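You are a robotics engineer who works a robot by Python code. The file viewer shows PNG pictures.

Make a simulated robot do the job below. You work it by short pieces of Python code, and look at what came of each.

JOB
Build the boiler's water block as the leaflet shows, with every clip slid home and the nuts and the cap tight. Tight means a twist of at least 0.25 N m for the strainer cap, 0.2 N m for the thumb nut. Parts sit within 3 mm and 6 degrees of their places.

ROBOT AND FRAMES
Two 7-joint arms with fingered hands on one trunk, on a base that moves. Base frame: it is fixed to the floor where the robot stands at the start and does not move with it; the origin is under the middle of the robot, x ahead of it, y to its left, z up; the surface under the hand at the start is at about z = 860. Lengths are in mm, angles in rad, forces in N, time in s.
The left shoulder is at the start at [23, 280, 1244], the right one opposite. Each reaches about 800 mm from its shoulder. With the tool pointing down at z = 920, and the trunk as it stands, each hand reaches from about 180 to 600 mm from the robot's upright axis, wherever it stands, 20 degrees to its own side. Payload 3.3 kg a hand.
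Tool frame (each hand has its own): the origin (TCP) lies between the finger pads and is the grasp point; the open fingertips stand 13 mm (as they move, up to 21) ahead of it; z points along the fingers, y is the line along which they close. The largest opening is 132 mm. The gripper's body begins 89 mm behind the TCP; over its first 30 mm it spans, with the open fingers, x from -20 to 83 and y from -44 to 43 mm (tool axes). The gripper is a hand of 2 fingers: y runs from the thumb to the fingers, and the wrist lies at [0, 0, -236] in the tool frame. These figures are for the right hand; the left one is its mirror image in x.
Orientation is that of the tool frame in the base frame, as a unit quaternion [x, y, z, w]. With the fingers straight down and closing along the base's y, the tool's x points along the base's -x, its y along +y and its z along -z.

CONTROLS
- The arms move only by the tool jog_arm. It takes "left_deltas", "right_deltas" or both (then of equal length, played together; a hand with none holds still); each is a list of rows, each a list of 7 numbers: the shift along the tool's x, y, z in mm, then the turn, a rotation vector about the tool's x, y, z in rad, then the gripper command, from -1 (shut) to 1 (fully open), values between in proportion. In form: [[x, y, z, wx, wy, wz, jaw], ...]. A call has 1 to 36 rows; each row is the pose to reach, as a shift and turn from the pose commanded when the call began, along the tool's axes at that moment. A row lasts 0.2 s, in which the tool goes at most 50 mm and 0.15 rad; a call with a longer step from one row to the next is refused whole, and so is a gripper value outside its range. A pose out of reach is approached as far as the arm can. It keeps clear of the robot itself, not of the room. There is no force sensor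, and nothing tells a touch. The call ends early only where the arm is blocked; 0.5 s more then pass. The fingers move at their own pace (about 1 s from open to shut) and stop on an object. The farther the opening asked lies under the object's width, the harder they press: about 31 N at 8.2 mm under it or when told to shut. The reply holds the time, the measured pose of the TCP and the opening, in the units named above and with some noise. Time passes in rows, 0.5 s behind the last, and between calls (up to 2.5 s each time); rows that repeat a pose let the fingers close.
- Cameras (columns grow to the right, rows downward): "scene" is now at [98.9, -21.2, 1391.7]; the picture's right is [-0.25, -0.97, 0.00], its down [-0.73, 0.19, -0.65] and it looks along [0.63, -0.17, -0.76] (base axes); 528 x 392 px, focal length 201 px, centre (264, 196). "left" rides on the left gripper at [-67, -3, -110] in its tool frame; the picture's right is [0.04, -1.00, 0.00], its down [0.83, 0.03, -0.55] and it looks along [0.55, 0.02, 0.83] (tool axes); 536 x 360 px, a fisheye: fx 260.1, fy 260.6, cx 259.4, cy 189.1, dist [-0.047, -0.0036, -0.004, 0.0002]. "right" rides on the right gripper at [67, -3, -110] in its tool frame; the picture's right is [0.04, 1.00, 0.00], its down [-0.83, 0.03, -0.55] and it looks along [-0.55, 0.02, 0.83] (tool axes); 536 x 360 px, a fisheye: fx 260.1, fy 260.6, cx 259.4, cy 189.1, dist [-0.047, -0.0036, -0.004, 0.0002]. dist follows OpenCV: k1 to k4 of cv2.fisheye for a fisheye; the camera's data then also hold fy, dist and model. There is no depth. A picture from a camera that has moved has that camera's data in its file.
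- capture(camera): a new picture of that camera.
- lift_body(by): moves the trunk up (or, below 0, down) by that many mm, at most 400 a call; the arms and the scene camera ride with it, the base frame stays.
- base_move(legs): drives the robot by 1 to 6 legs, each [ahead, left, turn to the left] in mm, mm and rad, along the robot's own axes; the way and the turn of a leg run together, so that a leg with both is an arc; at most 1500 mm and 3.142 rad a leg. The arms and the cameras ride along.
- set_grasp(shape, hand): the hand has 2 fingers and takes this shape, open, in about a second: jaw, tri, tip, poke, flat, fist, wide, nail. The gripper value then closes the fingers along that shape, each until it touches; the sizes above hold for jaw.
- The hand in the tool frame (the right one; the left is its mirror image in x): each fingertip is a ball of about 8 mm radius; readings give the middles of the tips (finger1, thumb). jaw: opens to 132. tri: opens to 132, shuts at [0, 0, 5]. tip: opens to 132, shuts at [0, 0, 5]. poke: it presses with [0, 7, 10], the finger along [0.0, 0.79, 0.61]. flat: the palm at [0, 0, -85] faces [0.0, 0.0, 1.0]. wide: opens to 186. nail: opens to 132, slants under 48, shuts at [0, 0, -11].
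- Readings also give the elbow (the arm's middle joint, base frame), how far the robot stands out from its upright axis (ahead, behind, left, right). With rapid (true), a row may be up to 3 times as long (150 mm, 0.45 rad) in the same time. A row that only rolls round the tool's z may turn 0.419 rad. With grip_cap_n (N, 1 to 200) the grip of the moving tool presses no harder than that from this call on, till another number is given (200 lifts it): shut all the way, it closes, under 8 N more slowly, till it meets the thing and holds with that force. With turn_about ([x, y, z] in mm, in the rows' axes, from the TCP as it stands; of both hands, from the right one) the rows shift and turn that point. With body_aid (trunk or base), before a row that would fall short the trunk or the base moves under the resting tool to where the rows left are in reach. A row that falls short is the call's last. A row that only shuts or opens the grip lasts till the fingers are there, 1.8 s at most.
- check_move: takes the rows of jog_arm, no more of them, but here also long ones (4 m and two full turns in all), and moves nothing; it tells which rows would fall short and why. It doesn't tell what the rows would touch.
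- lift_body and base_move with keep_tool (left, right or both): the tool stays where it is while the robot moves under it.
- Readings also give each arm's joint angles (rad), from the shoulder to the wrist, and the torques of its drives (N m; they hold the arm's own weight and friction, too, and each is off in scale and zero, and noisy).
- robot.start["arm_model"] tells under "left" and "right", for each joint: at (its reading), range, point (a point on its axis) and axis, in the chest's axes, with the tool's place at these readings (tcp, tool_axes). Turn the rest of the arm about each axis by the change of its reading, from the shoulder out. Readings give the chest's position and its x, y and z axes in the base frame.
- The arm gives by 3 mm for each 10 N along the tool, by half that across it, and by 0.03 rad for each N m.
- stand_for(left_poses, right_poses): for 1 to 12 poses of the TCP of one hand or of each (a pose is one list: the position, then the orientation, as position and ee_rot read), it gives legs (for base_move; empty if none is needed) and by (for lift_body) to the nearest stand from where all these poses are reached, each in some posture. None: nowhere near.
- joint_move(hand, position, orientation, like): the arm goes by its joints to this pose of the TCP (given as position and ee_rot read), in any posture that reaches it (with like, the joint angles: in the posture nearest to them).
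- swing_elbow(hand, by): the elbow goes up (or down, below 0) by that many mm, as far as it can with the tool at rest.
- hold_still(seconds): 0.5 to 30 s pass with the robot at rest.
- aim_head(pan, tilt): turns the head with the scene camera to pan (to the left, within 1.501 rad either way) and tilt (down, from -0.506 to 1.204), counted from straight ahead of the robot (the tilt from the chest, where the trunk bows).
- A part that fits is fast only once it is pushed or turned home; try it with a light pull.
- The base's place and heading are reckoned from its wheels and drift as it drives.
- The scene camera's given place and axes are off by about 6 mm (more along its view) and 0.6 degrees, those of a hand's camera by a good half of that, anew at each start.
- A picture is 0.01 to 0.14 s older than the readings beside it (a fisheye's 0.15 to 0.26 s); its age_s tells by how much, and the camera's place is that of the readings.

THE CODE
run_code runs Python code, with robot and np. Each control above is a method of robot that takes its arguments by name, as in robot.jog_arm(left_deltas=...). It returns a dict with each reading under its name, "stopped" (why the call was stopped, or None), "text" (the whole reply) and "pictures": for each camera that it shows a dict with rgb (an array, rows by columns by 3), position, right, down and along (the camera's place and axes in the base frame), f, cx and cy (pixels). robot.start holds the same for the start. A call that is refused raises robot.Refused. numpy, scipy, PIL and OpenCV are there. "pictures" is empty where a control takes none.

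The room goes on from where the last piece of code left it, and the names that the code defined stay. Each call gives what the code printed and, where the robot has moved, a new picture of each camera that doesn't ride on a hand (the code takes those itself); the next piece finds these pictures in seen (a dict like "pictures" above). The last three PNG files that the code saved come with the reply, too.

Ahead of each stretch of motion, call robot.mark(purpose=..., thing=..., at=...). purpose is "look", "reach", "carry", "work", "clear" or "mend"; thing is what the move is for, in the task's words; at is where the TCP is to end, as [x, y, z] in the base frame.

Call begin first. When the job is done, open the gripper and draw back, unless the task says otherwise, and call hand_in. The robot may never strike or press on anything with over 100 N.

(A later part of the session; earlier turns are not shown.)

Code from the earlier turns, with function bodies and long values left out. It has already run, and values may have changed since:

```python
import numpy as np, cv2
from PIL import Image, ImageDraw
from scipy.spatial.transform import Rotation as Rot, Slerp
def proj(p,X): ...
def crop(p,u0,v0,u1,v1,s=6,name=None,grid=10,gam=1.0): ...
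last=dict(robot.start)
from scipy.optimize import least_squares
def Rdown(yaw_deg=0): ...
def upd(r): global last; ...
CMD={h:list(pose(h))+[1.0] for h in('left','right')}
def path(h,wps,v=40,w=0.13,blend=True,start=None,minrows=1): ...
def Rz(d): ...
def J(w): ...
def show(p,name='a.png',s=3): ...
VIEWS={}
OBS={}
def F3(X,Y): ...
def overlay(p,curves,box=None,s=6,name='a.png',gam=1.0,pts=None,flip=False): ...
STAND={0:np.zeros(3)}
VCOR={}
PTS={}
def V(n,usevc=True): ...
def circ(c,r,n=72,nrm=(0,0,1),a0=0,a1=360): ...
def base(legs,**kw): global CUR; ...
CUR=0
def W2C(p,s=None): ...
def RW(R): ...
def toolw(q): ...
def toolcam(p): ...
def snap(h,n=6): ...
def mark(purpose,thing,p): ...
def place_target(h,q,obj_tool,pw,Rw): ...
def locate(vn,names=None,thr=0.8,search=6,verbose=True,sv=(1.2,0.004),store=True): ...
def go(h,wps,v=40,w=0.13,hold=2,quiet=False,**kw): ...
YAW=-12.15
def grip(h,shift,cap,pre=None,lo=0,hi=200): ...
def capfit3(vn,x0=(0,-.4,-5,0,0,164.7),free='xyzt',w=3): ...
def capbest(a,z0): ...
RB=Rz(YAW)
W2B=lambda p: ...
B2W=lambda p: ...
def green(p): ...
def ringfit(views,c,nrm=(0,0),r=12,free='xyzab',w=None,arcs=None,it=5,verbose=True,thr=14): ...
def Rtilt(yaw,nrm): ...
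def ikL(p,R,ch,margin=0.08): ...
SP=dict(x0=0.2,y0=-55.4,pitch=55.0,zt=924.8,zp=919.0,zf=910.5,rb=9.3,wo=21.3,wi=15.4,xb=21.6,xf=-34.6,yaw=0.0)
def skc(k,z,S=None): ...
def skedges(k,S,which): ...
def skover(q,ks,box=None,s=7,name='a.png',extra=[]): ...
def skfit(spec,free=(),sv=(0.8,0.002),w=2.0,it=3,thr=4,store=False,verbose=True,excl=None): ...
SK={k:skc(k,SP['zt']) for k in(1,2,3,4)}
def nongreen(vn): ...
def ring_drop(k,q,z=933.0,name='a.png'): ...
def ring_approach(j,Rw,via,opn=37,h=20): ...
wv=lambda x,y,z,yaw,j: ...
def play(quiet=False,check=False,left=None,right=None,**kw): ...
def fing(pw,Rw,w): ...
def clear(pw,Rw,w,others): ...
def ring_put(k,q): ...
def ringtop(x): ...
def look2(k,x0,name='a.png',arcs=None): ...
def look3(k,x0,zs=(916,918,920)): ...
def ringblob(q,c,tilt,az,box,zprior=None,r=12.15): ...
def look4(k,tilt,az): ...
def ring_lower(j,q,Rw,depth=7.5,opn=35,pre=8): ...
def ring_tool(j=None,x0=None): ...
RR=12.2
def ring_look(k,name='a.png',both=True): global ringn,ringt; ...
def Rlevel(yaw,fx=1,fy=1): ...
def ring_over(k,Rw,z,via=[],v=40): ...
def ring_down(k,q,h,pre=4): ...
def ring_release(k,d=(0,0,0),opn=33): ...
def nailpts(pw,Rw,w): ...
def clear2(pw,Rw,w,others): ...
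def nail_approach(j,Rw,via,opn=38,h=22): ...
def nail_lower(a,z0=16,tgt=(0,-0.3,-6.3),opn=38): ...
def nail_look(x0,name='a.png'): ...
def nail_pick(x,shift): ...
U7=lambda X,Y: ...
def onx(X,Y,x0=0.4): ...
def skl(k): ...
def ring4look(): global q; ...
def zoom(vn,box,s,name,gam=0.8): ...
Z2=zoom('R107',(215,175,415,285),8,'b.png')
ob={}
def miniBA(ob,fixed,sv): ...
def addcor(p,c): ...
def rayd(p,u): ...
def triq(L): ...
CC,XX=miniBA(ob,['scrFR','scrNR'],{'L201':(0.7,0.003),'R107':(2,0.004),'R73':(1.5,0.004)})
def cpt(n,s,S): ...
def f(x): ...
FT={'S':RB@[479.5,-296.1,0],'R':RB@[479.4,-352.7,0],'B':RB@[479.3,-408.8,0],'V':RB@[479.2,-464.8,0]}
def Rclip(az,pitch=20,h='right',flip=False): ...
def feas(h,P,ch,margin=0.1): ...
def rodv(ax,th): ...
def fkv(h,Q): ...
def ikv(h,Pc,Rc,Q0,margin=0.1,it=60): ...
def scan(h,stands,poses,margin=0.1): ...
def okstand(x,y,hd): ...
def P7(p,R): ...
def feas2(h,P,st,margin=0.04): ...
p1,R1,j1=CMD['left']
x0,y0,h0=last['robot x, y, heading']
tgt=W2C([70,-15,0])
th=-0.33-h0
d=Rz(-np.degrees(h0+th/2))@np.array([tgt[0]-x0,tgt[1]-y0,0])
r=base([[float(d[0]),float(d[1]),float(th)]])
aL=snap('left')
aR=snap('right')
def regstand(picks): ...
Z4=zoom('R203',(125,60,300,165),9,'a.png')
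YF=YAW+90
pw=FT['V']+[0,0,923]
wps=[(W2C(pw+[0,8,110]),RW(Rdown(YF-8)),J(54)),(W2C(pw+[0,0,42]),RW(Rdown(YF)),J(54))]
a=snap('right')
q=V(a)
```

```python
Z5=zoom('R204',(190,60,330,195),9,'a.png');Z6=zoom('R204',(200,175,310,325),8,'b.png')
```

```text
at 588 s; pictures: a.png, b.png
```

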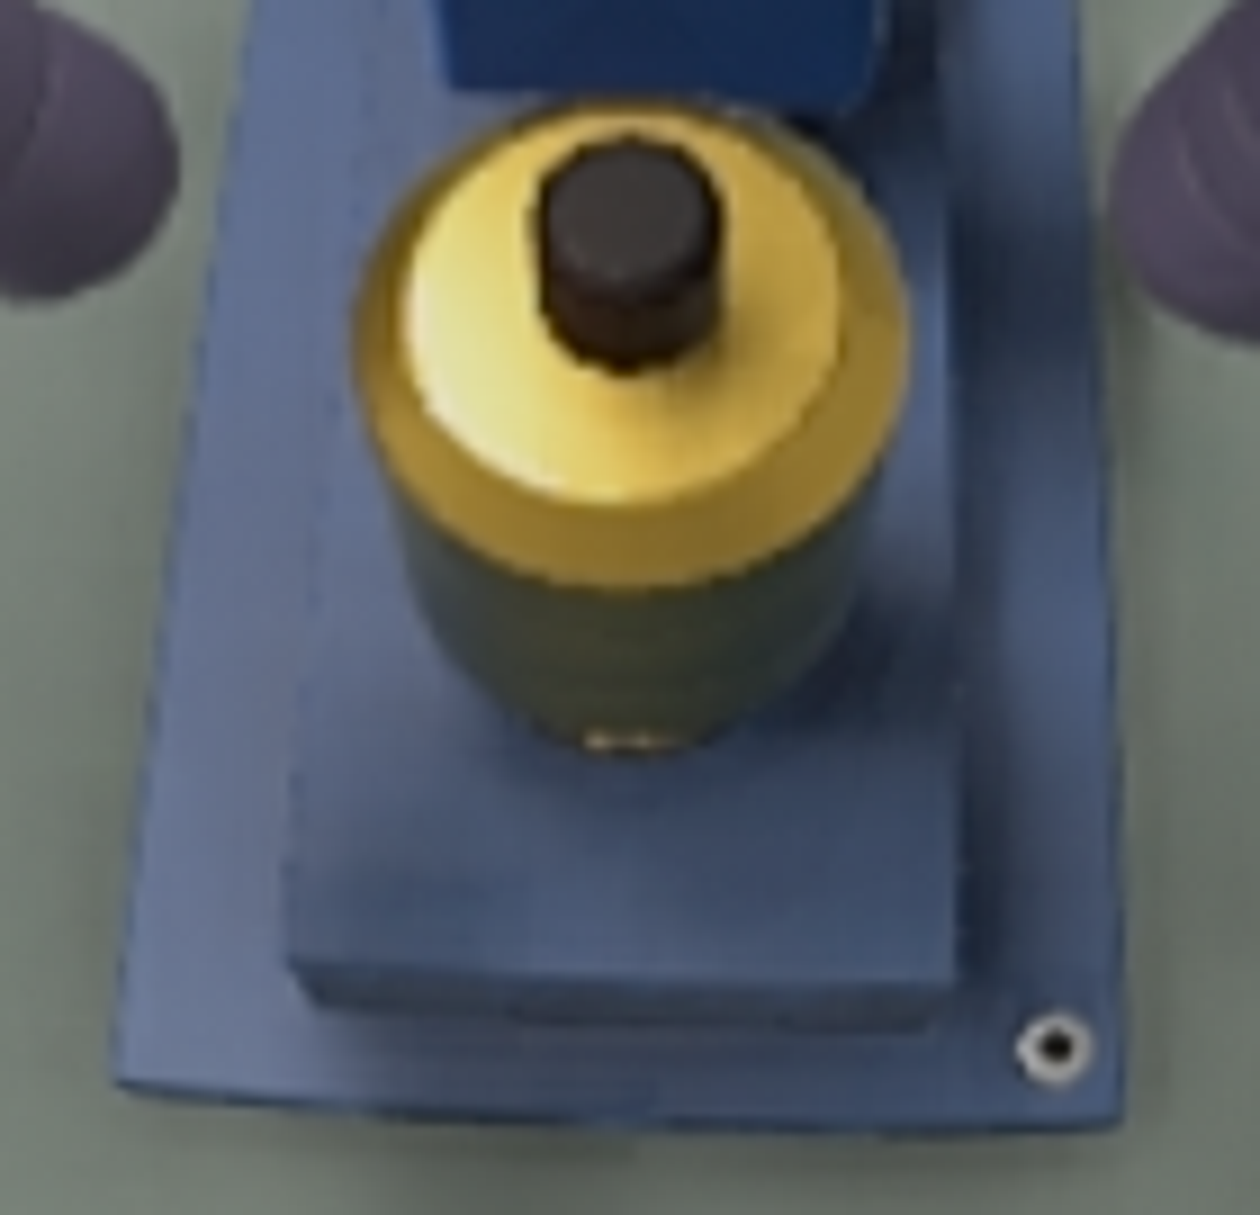

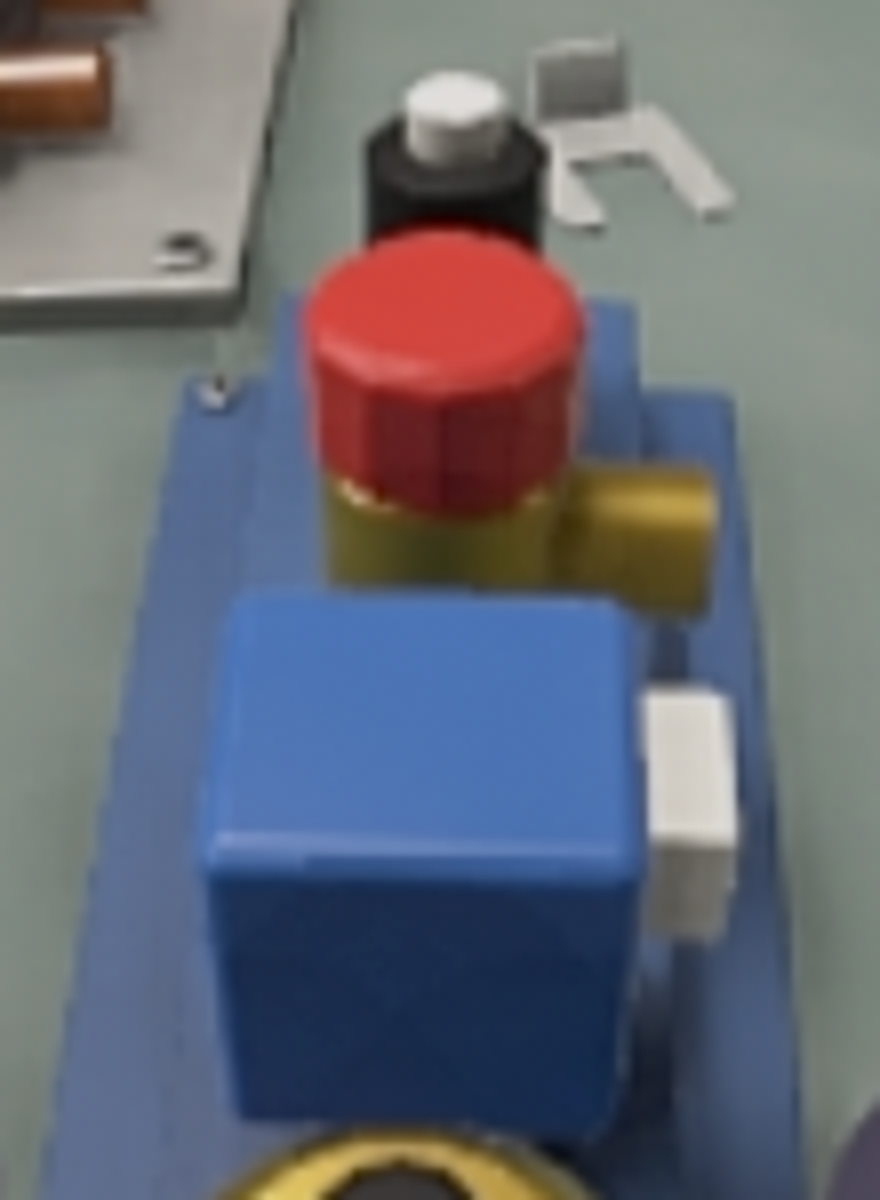

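```python
PK2={'R204':[(Z5,dict(rtNR=(290,962),rtFR=(958,980),rbNR=(114,1082),rackFR=(1056,1045),Vtop=(630,212))),(Z6,dict(Stop=(457,100),Rtop=(447,305),rackFL=(217,393),scrFR=(185,245),rtFL=(637,298),rtNL=(281,293),rbFL=(735,392)))],
'R203':[(Z4,dict(Stop=(343,232),Rtop=(716,325),Vtop=(1437,485),rackFL=(97,530),rbFL=(217,122),rbNR=(1402,897),rbNL=(55,568)))],'R107':[(Z2,dict(rtFR=(1455,355),rackFR=(1462,395),rbNL=(115,728)))]}
for vn,L in PK2.items():
    for Z,d in L:
        for n,u in d.items(): ob[(vn,n)]=Z(*u)
for n in('scrFR','scrNR'): ob[('R203',n)]=OBS[('R203',n)]
for k in(('L201','Vfl'),('R107','Vfl')): ob.pop(k,None)
CC,XX=miniBA(ob,['scrFR','scrNR'],{'L201':(0.7,0.003),'R107':(2,0.004),'R73':(1.5,0.004),'R203':(1.2,0.003),'R204':(1.5,0.004)})
for n,X in XX.items(): print(n,(X@RB).round(1))
# outline fit of a solid of revolution. feats: ('c',r,h,a0,a1) arc with angle 0 facing the camera; ('s',r,h0,h1) both side lines
def revpts(p,c,nrm,S,feats):
    n=np.array([nrm[0],nrm[1],1.]);n/=np.linalg.norm(n);g=lambda v:S[v] if isinstance(v,str) else v
    d=p['position']-c;e1=d-n*(d@n);D=np.linalg.norm(e1);e1/=D;e2=np.cross(n,e1);P=[];T=[];I=[]
    for i,f in enumerate(feats):
        if f[0]=='c':
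            a=np.radians(np.arange(f[3],f[4]+.1,6));P.append(c+n*g(f[2])+g(f[1])*(np.outer(np.cos(a),e1)+np.outer(np.sin(a),e2)));T.append(np.outer(-np.sin(a),e1)+np.outer(np.cos(a),e2));I+=[i]*len(a)
        else:
            r=g(f[1]);a=np.arccos(r/D);hs=np.linspace(g(f[2]),g(f[3]),12)[1:-1]
            for sg in(f[4] if len(f)>4 else(1,-1)): P.append(c+np.outer(hs,n)+r*(np.cos(a)*e1+sg*np.sin(a)*e2));T.append(np.tile(n,(len(hs),1)));I+=[i]*len(hs)
    return np.vstack(P),np.vstack(T),np.array(I)
def edgefind(p,uv,nr,w,thr=5):
    if '_f' not in p or p['_f'][0] is not p['rgb']: p['_f']=(p['rgb'],cv2.GaussianBlur(p['rgb'].astype(np.float32),(0,0),0.5))
    t=np.arange(-w-.5,w+.51,.25);m=(uv[:,None,:]+nr[:,None,:]*t[None,:,None]).astype(np.float32)
    I=cv2.remap(p['_f'][1],m[...,0],m[...,1],cv2.INTER_CUBIC);G=np.linalg.norm(I[:,4:]-I[:,:-4],axis=2);tt=t[2:-2]
    k=np.argmax(G*np.exp(-tt**2/(2*w*w)),1);ok=(k>0)&(k<len(tt)-1);k=np.clip(k,1,len(tt)-2);i=np.arange(len(k))
    a,b,c=G[i,k-1],G[i,k],G[i,k+1];den=a-2*b+c;off=np.clip(np.where(den<-1e-6,0.5*(a-c)/np.minimum(den,-1e-6),0),-1.5,1.5)
    return uv+nr*(tt[k]+0.25*off)[:,None],ok&(b>thr)
def modelfit(views,gen,X,free,w=(3,2,1.5,1.5),prior={},verbose=True,thr=5):
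    """gen(p,X,k)->(points,tangents,...) ; X dict of parameters"""
    X=dict(X)
    for ww in w:
        D=[]
        for k,p in enumerate(views):
            P,T=gen(p,X,k)[:2];uv=proj(p,P);t2=proj(p,P+0.2*T)-uv;nr=np.c_[t2[:,1],-t2[:,0]];nr/=np.linalg.norm(nr,axis=1)[:,None]+1e-12
            e,ok=edgefind(p,uv,nr,ww,thr);D.append((e,nr,ok))
        def F(y):
            Y=dict(X);Y.update(zip(free,y))
            return np.concatenate([((proj(p,gen(p,Y,k)[0])-D[k][0])*D[k][1]).sum(1)[D[k][2]] for k,p in enumerate(views)]+[[0.35*3*(Y[n]-v)/sg] for n,(v,sg) in prior.items()])
        s=least_squares(F,[X[n] for n in free],loss='cauchy',f_scale=.35,x_scale=[0.02 if n in('a','b') else 1 for n in free]);X.update(zip(free,s.x))
    if verbose: print({n:round(float(X[n]),3 if n in'ab' else 2) for n in free},'n',[int(d[2].sum()) for d in D],'med',np.median(np.abs(s.fun)).round(2))
    return X
def revgen(FE): return lambda p,X,k:revpts(p,np.array([X['x'],X['y'],X['z']]),(X['a'],X['b']),X,FE[k])
def mshow(p,gen,X,k,name,s=9,gam=0.8,extra=[]):
    uv=proj(p,gen(p,X,k)[0]);lo=np.maximum(uv.min(0)-14,0).astype(int);hi=np.minimum(uv.max(0)+14,[535,359]).astype(int)
    return overlay(p,[uv]+extra,box=(lo[0],lo[1],hi[0],hi[1]),s=s,name=name,flip=True,gam=gam)
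c=XX['Vtop'];XV=dict(x=c[0],y=c[1],z=885.5,a=0,b=0,r=18.5,h0=13,h1=48,r2=14,h2=53,rt=5.5,ht0=57,ht=65)
FV=[('c','r','h1',-110,110),('c','r2','h2',-150,150),('c','rt','ht',100,260),('c','rt','ht0',-80,80),('s','r','h0','h1')]
FV2=[('c','r','h1',-110,110),('c','rt','ht',100,260),('c','rt','ht0',-80,80),('s','r','h0','h1'),('s','rt','ht0','ht'),('c','r','h1',250,270)]
FV3=[('c','rt','ht',100,260),('s','rt','ht0','ht'),('s','r','h0','h1',(1,))]
g=revgen([FV,FV2,FV2,FV3]);vs=[CC[v] for v in('R204','R107','R203','L201')]
XV=modelfit(vs,g,XV,['x','y','r','h1','r2','h2','rt','ht0','ht'],w=(4,3,2,1.5,1.5))
ims=[mshow(p,g,XV,k,None,s=s_) for k,(p,s_) in enumerate(zip(vs,(7,10,10,10)))]
def sheet(ims,name):
    im=Image.new('RGB',(sum(i.width for i in ims),max(i.height for i in ims)));x=0
    for t in ims: im.paste(t,(x,0));x+=t.width
    im.save(name)
sheet(ims,'a.png')
```

```text
med 0.19 [(('R204', 'rackFL'), np.float64(0.9))]
L201 [-0.2  0.6 -0.4] [1.4 0.8 0.4]
R107 [-0.3 -0.5  0.4] [-0.1 -0.8  0.1]
R203 [ 0.1 -0.3 -0.4] [ 0.1 -0.4  1.4]
R204 [-0.2  0.2 -0.4] [-1.   1.9 -0. ]
R73 [-0.2 -1.8 -0.2] [-2.3 -2.2  0.4]
BNL [ 462.  -393.   941.8]
BNR [ 460.2 -424.5  942. ]
Rfl [ 479.5 -352.6  888.6]
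Rtop [ 478.8 -352.9  945.9]
Sfl [ 480.2 -296.4  888.2]
Stop [ 479.1 -296.5  940.2]
Vtop [ 478.6 -464.3  951.2]
rackFL [ 440.6 -263.4  867.1]
rackFR [ 516.6 -499.1  865.6]
rbFL [ 523.4 -256.6  863.5]
rbNL [ 432.3 -258.8  865.9]
rbNR [ 434.  -505.9  863.9]
rtFL [ 505.8 -263.5  885.9]
rtFR [ 505.2 -496.9  887. ]
rtNL [ 451.5 -263.7  885.6]
rtNR [ 452.5 -497.2  886.1]
{'x': 369.99, 'y': -554.84, 'r': 17.82, 'h1': 51.52, 'r2': 13.74, 'h2': 54.77, 'rt': 5.79, 'ht0': 56.38, 'ht': 65.28} n [161, 134, 135, 57] med 0.22
at 588 s; pictures: none, as the robot has not moved
```

View /workdir/runs/start0/a.png

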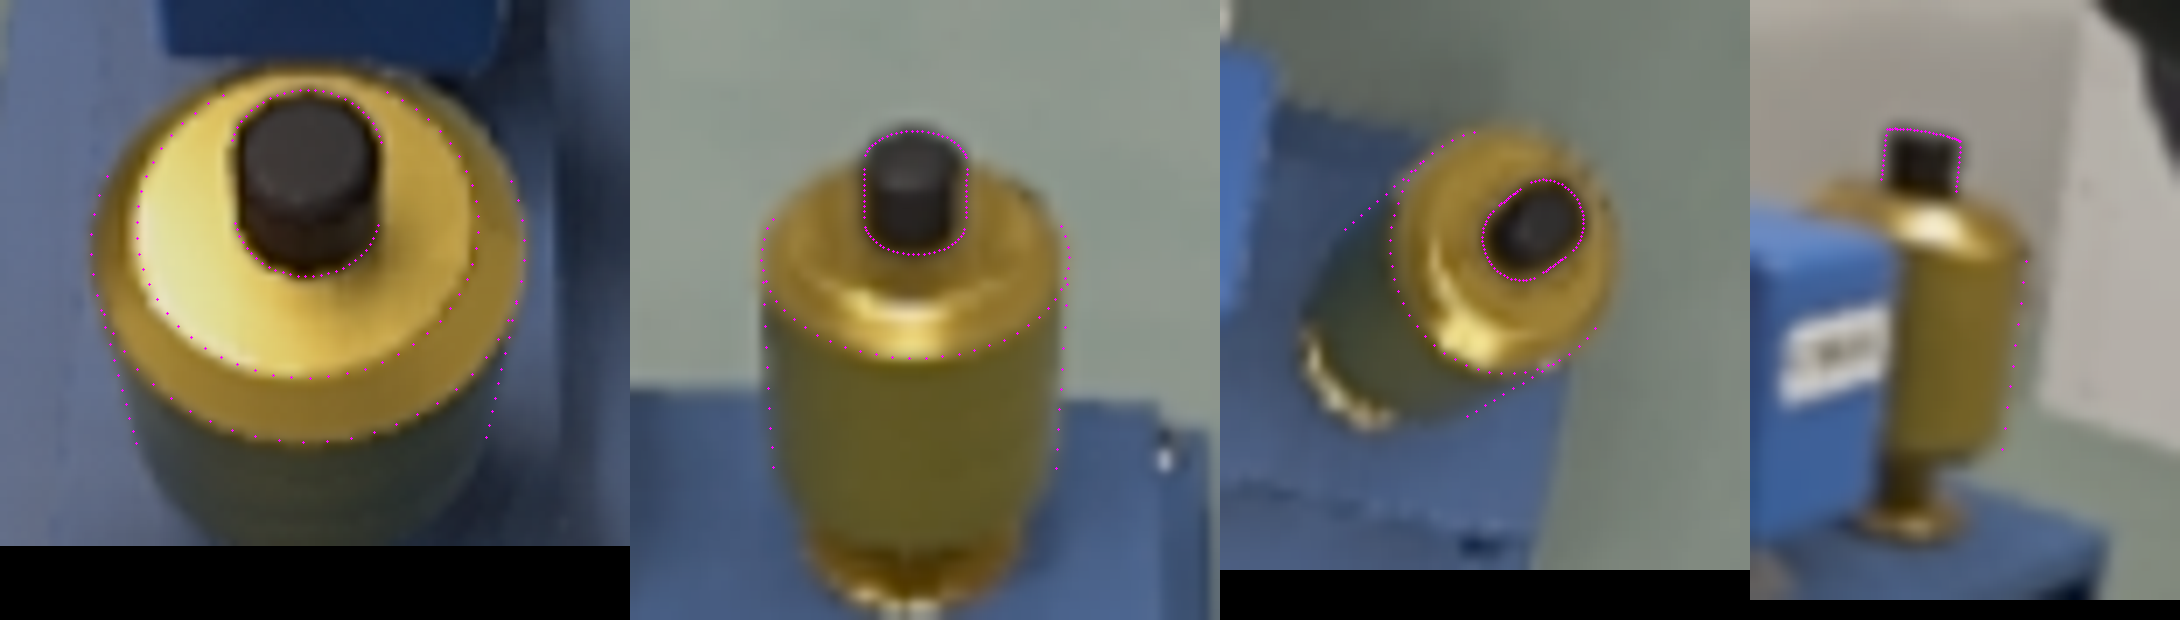

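```python
def tool_obj(X,q):
    tp,tR=toolw(q);Y=dict(X);c=tR.T@(np.array([X['x'],X['y'],X['z']])-tp);n=tR.T@np.array([X['a'],X['b'],1.]);return c,n/np.linalg.norm(n)
# fits in an 'upright tool frame' U: (x,y,z)U = (-x,y,-z) tool
MU=np.diag([-1.,1,-1])
def camU(vn):
    p=toolcam(VIEWS[vn]);q=dict(p)
    for k in('position','right','down','along'): q[k]=MU@p[k]
    return q
def inU(X,q):
    c,n=tool_obj(X,q);c=MU@c;n=MU@n;Y=dict(X);Y.update(x=c[0],y=c[1],z=c[2],a=n[0]/n[2],b=n[1]/n[2]);return Y
def U2W(Y,q):
    tp,tR=toolw(q);return tp+tR@MU@np.array([Y['x'],Y['y'],Y['z']]),tR@MU@np.array([Y['a'],Y['b'],1.])
q=CC['R204'];Rw=Rdown(YF)
p,R=place_target('right',q,[0,-0.3,38],[XV['x'],XV['y'],885.5],Rw)
go('right',[(p,R,J(54))],v=14,hold=2)
a=snap('right');qu=camU(a);gV=revgen([FV])
Y=dict(XV);Y.update(x=0,y=-0.3,z=-38,a=0,b=0)
Y=modelfit([qu],gV,Y,['x','y','z'],w=(5,3,2,1.5,1.5));Y2=modelfit([qu],gV,Y,['x','y','z','a','b'],w=(1.5,1.5))
mshow(qu,gV,Y,0,'a.png',s=7,extra=[proj(qu,np.array(last['right_fingertips'])@MU)]);print(last['right_fingertips']);show(V(a),'b.png')
```

```text
t=589.3 stopped=None
 right p=[ 369.2 -555.4  924.7] err=[-0.8 -2.1 -0.5] rot_err=[ 0.007 -0.003 -0.001] w=53.3 q=[ 1.48  0.6  -2.15  1.   -0.98  0.26 -1.19]
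pic-reading [-0.1  0.4  1.3]
R205
{'x': -1.12, 'y': -1.24, 'z': -38.87} n [159] med 0.27
{'x': -0.92, 'y': -1.59, 'z': -38.85, 'a': -0.004, 'b': 0.007} n [160] med 0.25
[[-0.5, 33.8, 5.6], [0.3, -34.3, 3.8]]
at 589 s; pictures: scene, a.png, b.png
```

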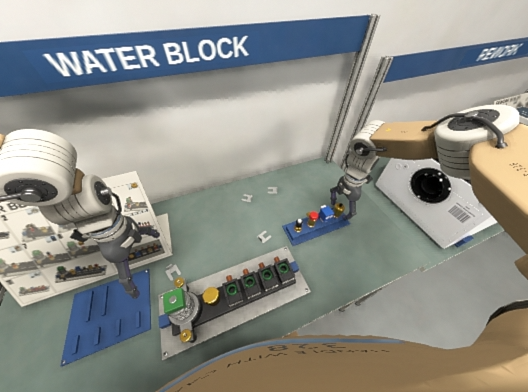

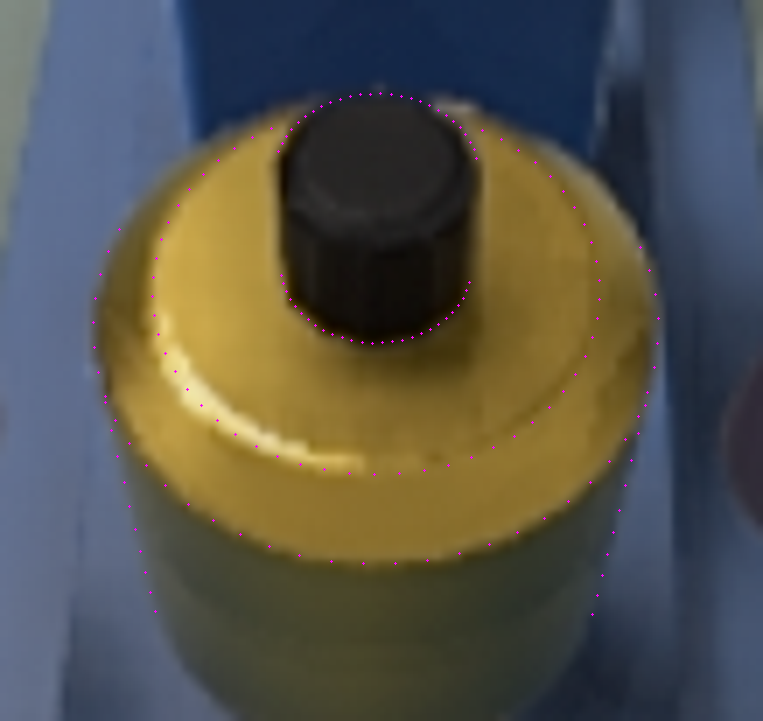

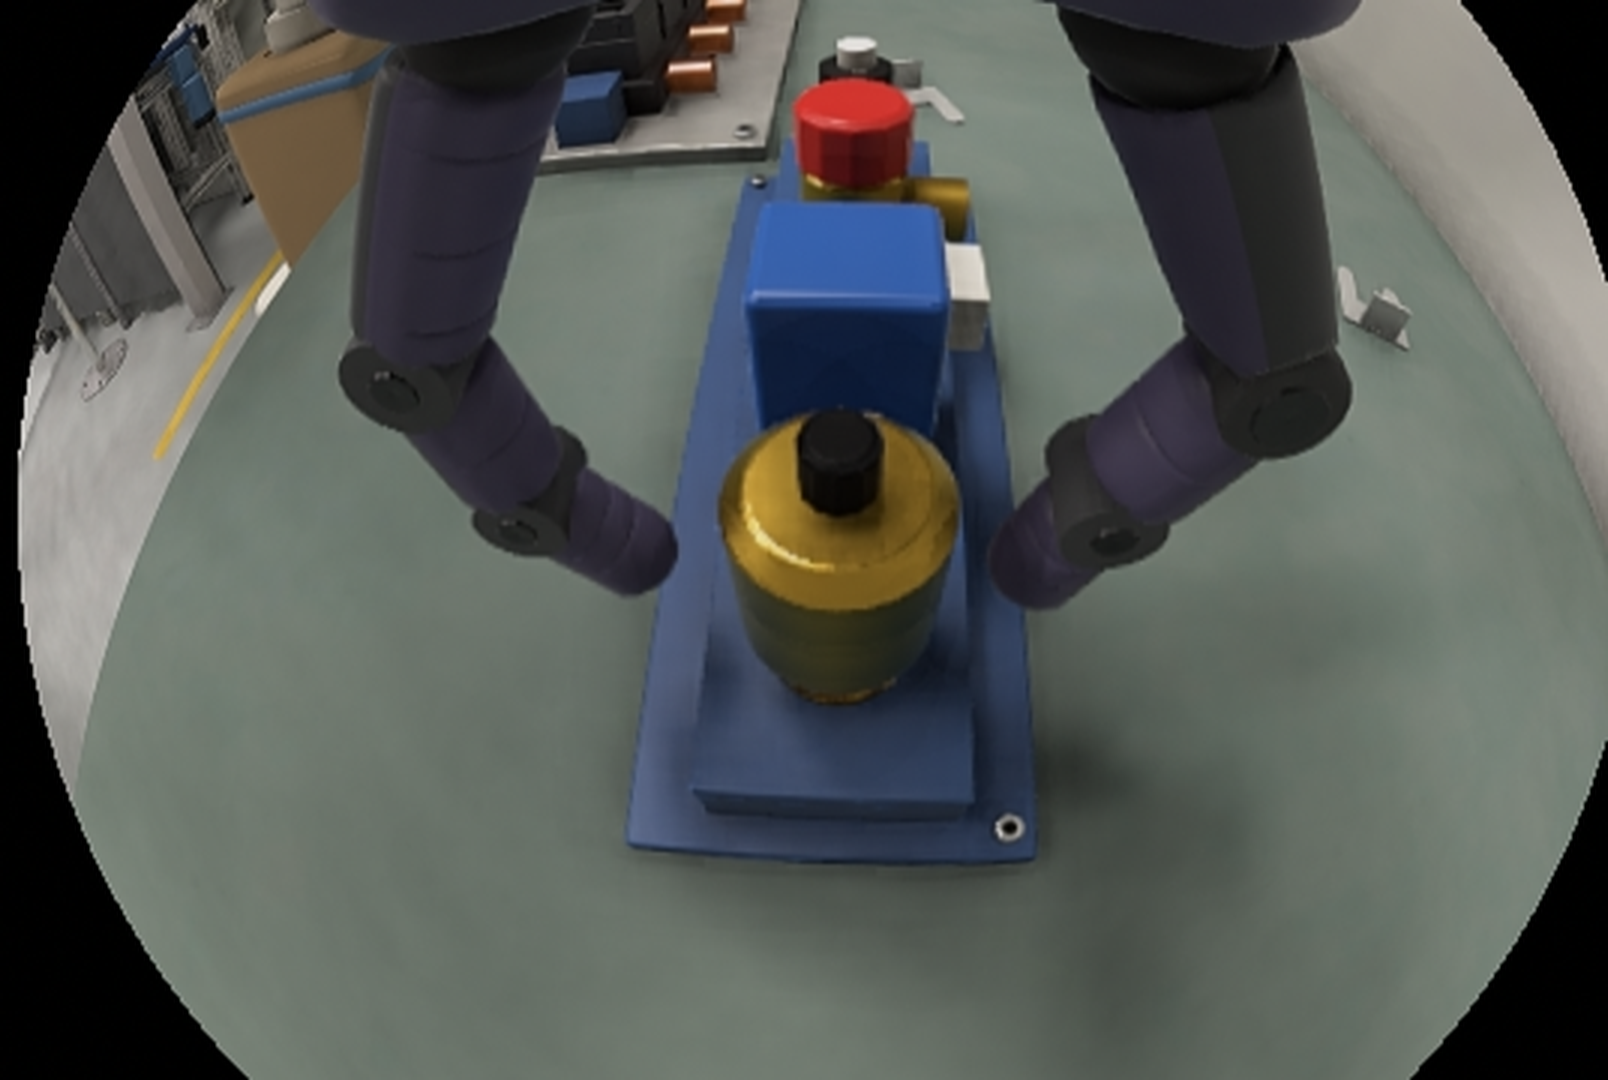

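```python
def fit_look(gen,Y,name='a.png',free=('x','y','z','a','b'),s=7):
    a=snap('right');qu=camU(a);Y=modelfit([qu],gen,Y,list(free),w=(4,3,2,1.5,1.5));mshow(qu,gen,Y,0,name,s=s);return a,Y
p1=grip('right',[1.2,-0.9,0],25,lo=28,hi=40);R1=CMD['right'][1]
a,Y3=fit_look(gV,dict(Y2,x=0,y=-0.5),'b.png')
mark('carry','air vent',W2C(np.r_[SK[3][:2],953]))
play(right=[[p1+[0,0,z],R1,-1] for z in(3,9,18,30,40,44,44,44)])
a,Y4=fit_look(gV,Y3);show(V(a),'c.png');print(last['right_width'])
```

```text
t=591.4 stopped=None
 right p=[ 369.7 -555.2  924. ] err=[-0.9 -0.5 -1.2] rot_err=[ 0.007 -0.003 -0.001] w=30.5 q=[ 1.48  0.6  -2.15  0.99 -0.98  0.26 -1.2 ]
[[-0.5, 22.9, 5.3], [0.4, -24.2, 5.3]]
pic-reading [ 0.1 -2.8  0.5]
R206
{'x': -1.16, 'y': -0.27, 'z': -37.4, 'a': 0.001, 'b': 0.014} n [160] med 0.27
t=593.1 stopped=None
 right p=[ 370.6 -555.8  969.4] err=[ 0.  -1.1  0.2] rot_err=[ 0.007 -0.003 -0.001] w=30.6 q=[ 1.6   0.65 -2.13  1.1  -1.08  0.26 -1.18]
pic-reading [ 0.1 -1.7  0.7]
R207
{'x': -1.61, 'y': 0.2, 'z': -37.6, 'a': 0.003, 'b': 0.02} n [157] med 0.24
30.6
at 593 s; pictures: scene, b.png, a.png, c.png
```

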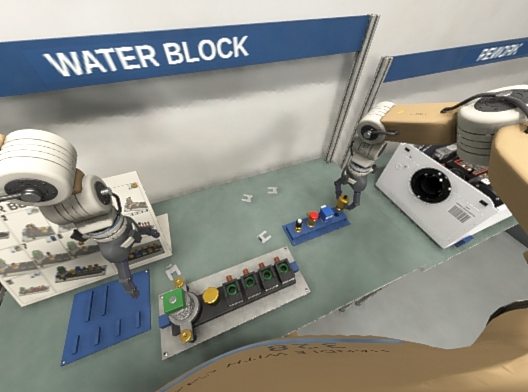

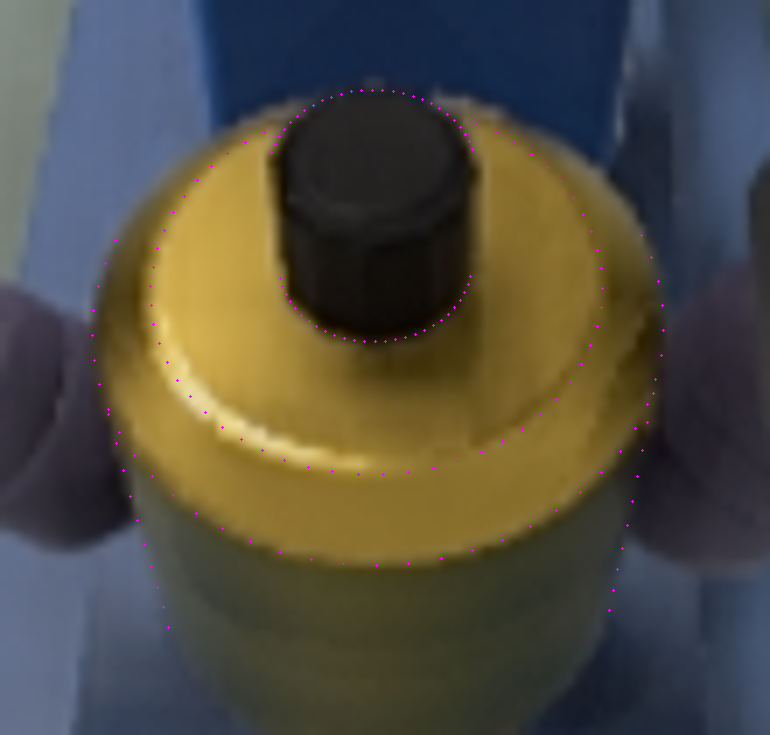

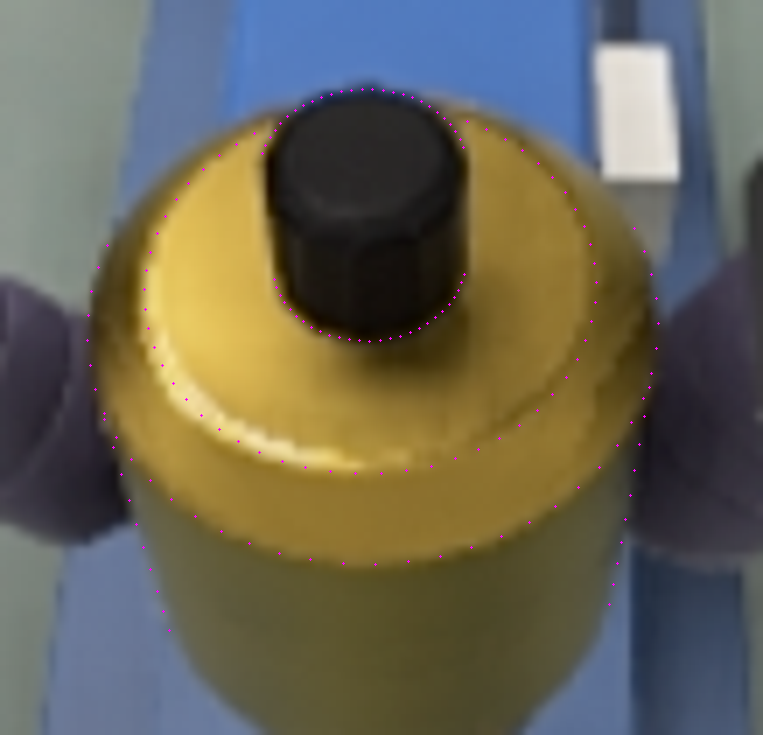

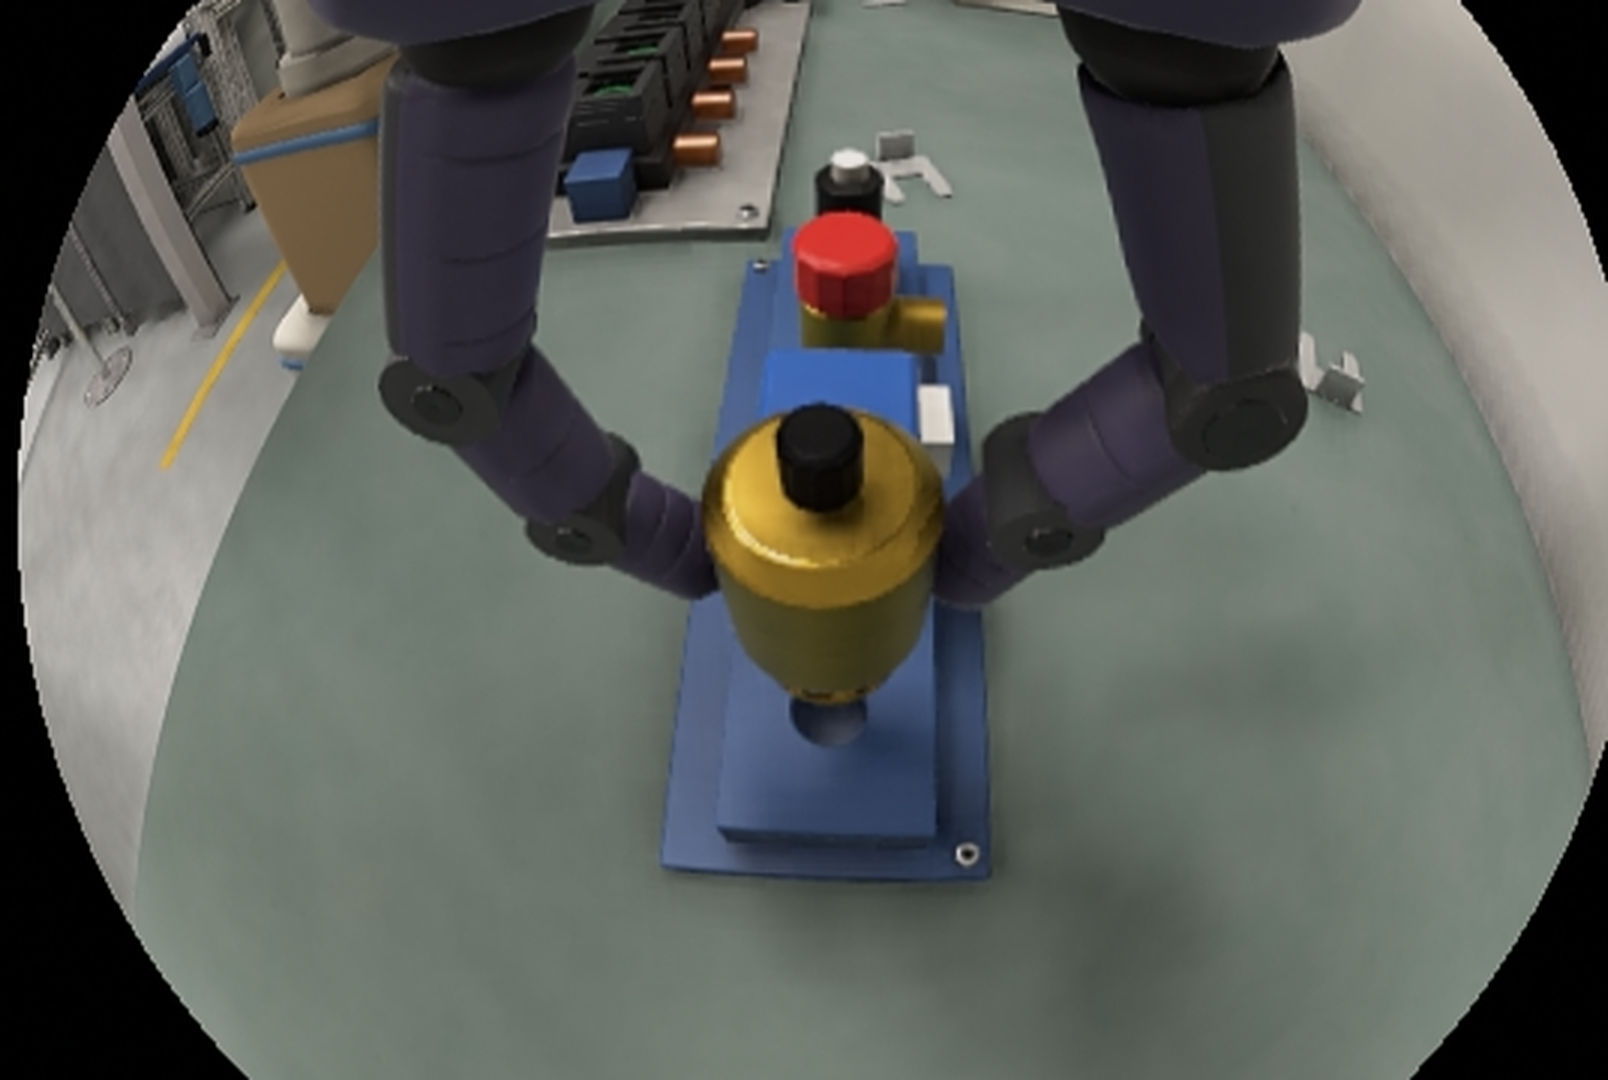

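```python
def Rup(yaw,Y):
    n=MU@np.array([Y['a'],Y['b'],1.]);n/=np.linalg.norm(n);R0=Rdown(yaw);nw=R0@n
    return Rot.from_rotvec(np.cross(nw,[0,0,1.])).as_matrix()@R0
def objt(Y): return MU@np.array([Y['x'],Y['y'],Y['z']])
YV=dict(Y4);YV['a']=0.002;YV['b']=0.017
Rw=Rup(YF,YV);pw=SK[3]+[0,0,24]-Rw@objt(YV)
wps=[wv(358,-535,1008,YF,-1),(W2C(pw+[0,-25,22]),RW(Rw),-1),(W2C(pw),RW(Rw),-1)]
play(right=path('right',wps),check=True)
go('right',wps,v=42,hold=3)
a=snap('right');b=snap('left');show(V(a),'a.png')
VCOR[b]=VCOR['L202'].copy();u=proj(V(b),SK[3][None])[0].astype(int);crop(V(b),u[0]-50,u[1]-30,u[0]+50,u[1]+55,s=12,gam=0.7,grid=0).rotate(180).save('b.png')
```

```text
every row is in reach
right fingertips at the last pose, as now bent (base frame): [[304.0, -192.0, 981.0], [348.0, -202.0, 981.0]]
t=596.9 stopped=None
 right p=[ 326.8 -199.2  983.7] err=[-0.1 -2.9 -1.5] rot_err=[-0.001 -0.002 -0.004] w=30.5 q=[ 1.57  0.08 -1.91  1.83 -1.24 -0.08  0.05]
pic-reading [ 0.6 -0.2  0.6]
R208
pic-reading [-1.3  1.  -2. ]
L209
at 597 s; pictures: scene, a.png, b.png
```

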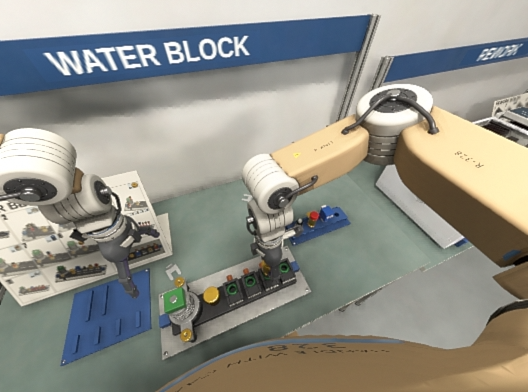

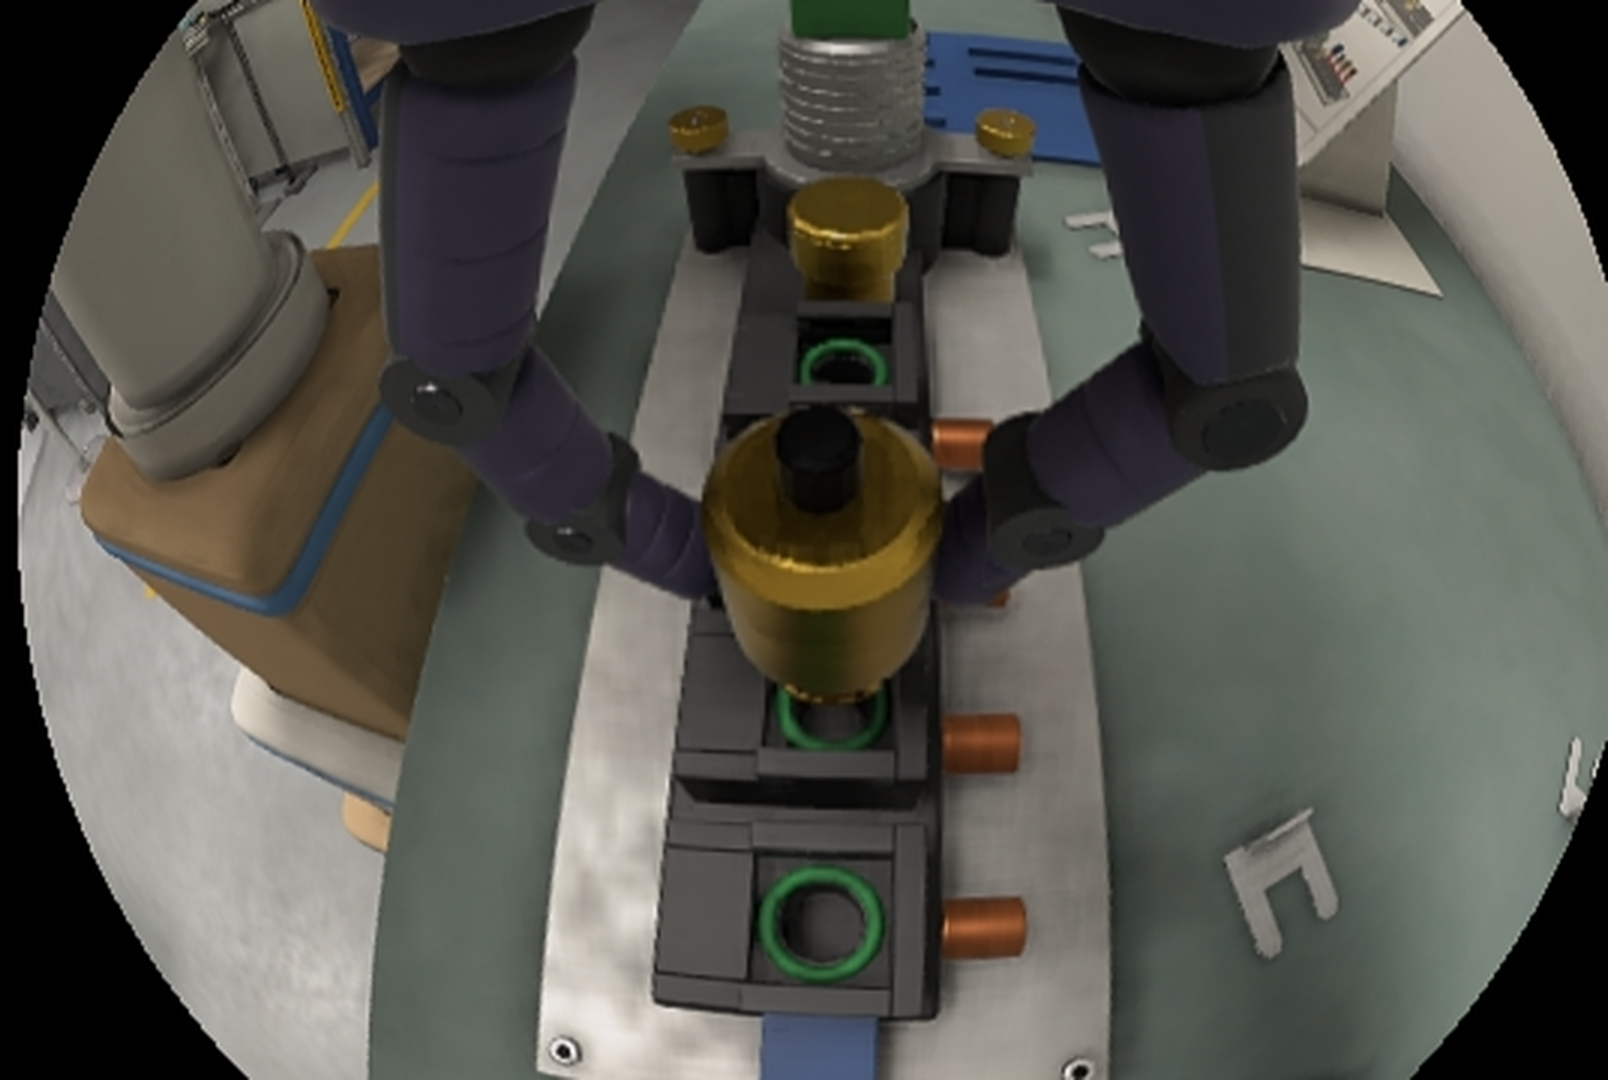

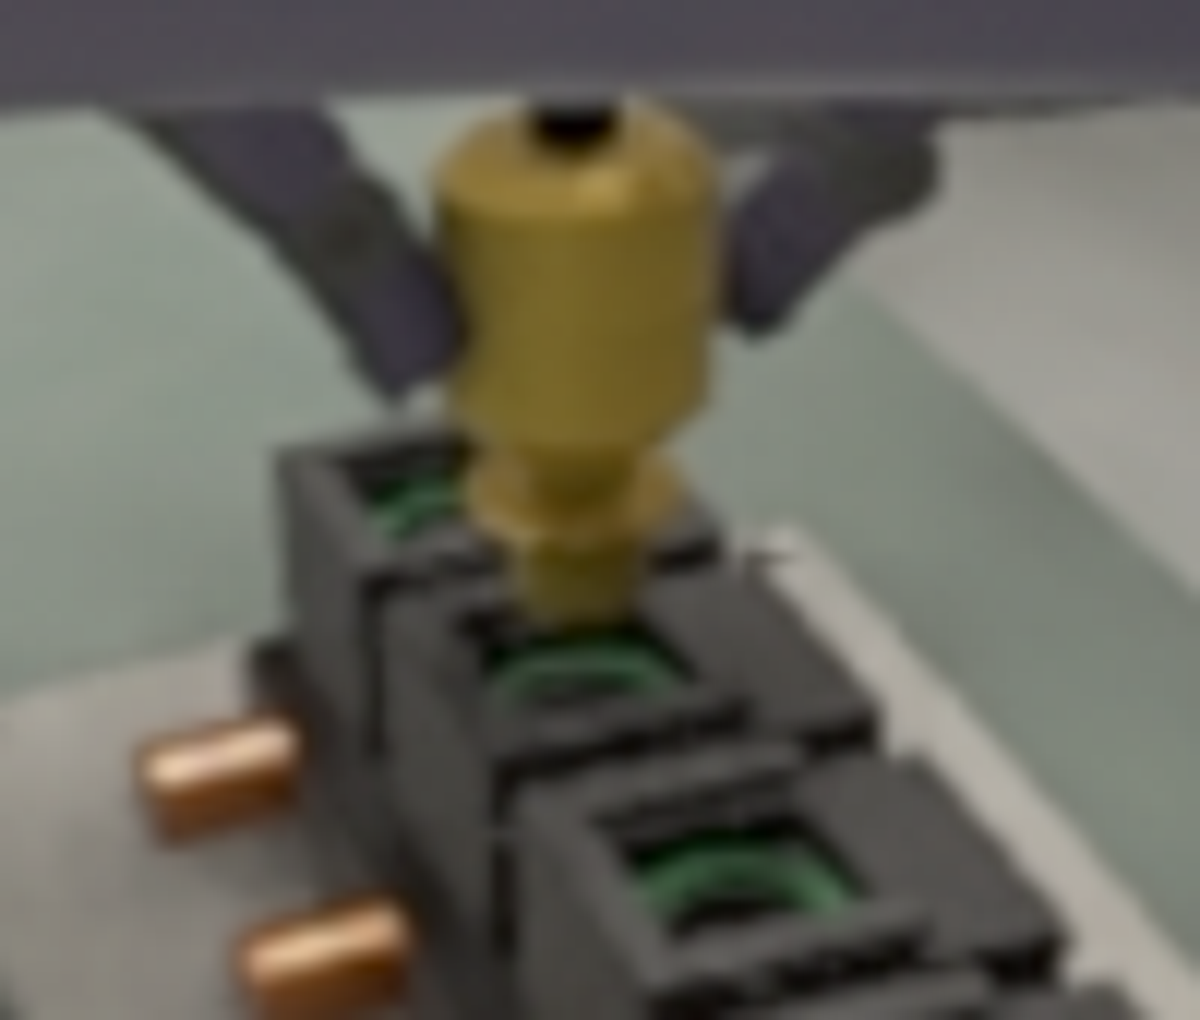

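```python
print(SP)
q=locate(a,['scrFR','scrNR','studN','studF'],search=9)
overlay(q,[proj(q,np.vstack([skl(k) for k in(1,2,3,4)])),proj(q,np.vstack([circ(SK[k]+[0,0,-13],9.7,40) for k in(1,3,4)]))],box=(205,10,330,270),s=6,name='a.png',flip=True,gam=0.6)
```

```text
{'x0': np.float64(-0.05414384967449205), 'y0': np.float64(-55.67542876903396), 'pitch': np.float64(54.19660108742324), 'zt': np.float64(923.6471930974215), 'zp': np.float64(917.421414247986), 'zf': np.float64(909.7317452343306), 'rb': np.float64(9.710844829651322), 'wo': np.float64(21.73779829796348), 'wi': np.float64(15.633936525318811), 'xb': np.float64(21.82086432371858), 'xf': np.float64(-35.80651984899671), 'yaw': np.float64(-0.001875991709335736)}
too few {}
at 597 s; pictures: a.png
```

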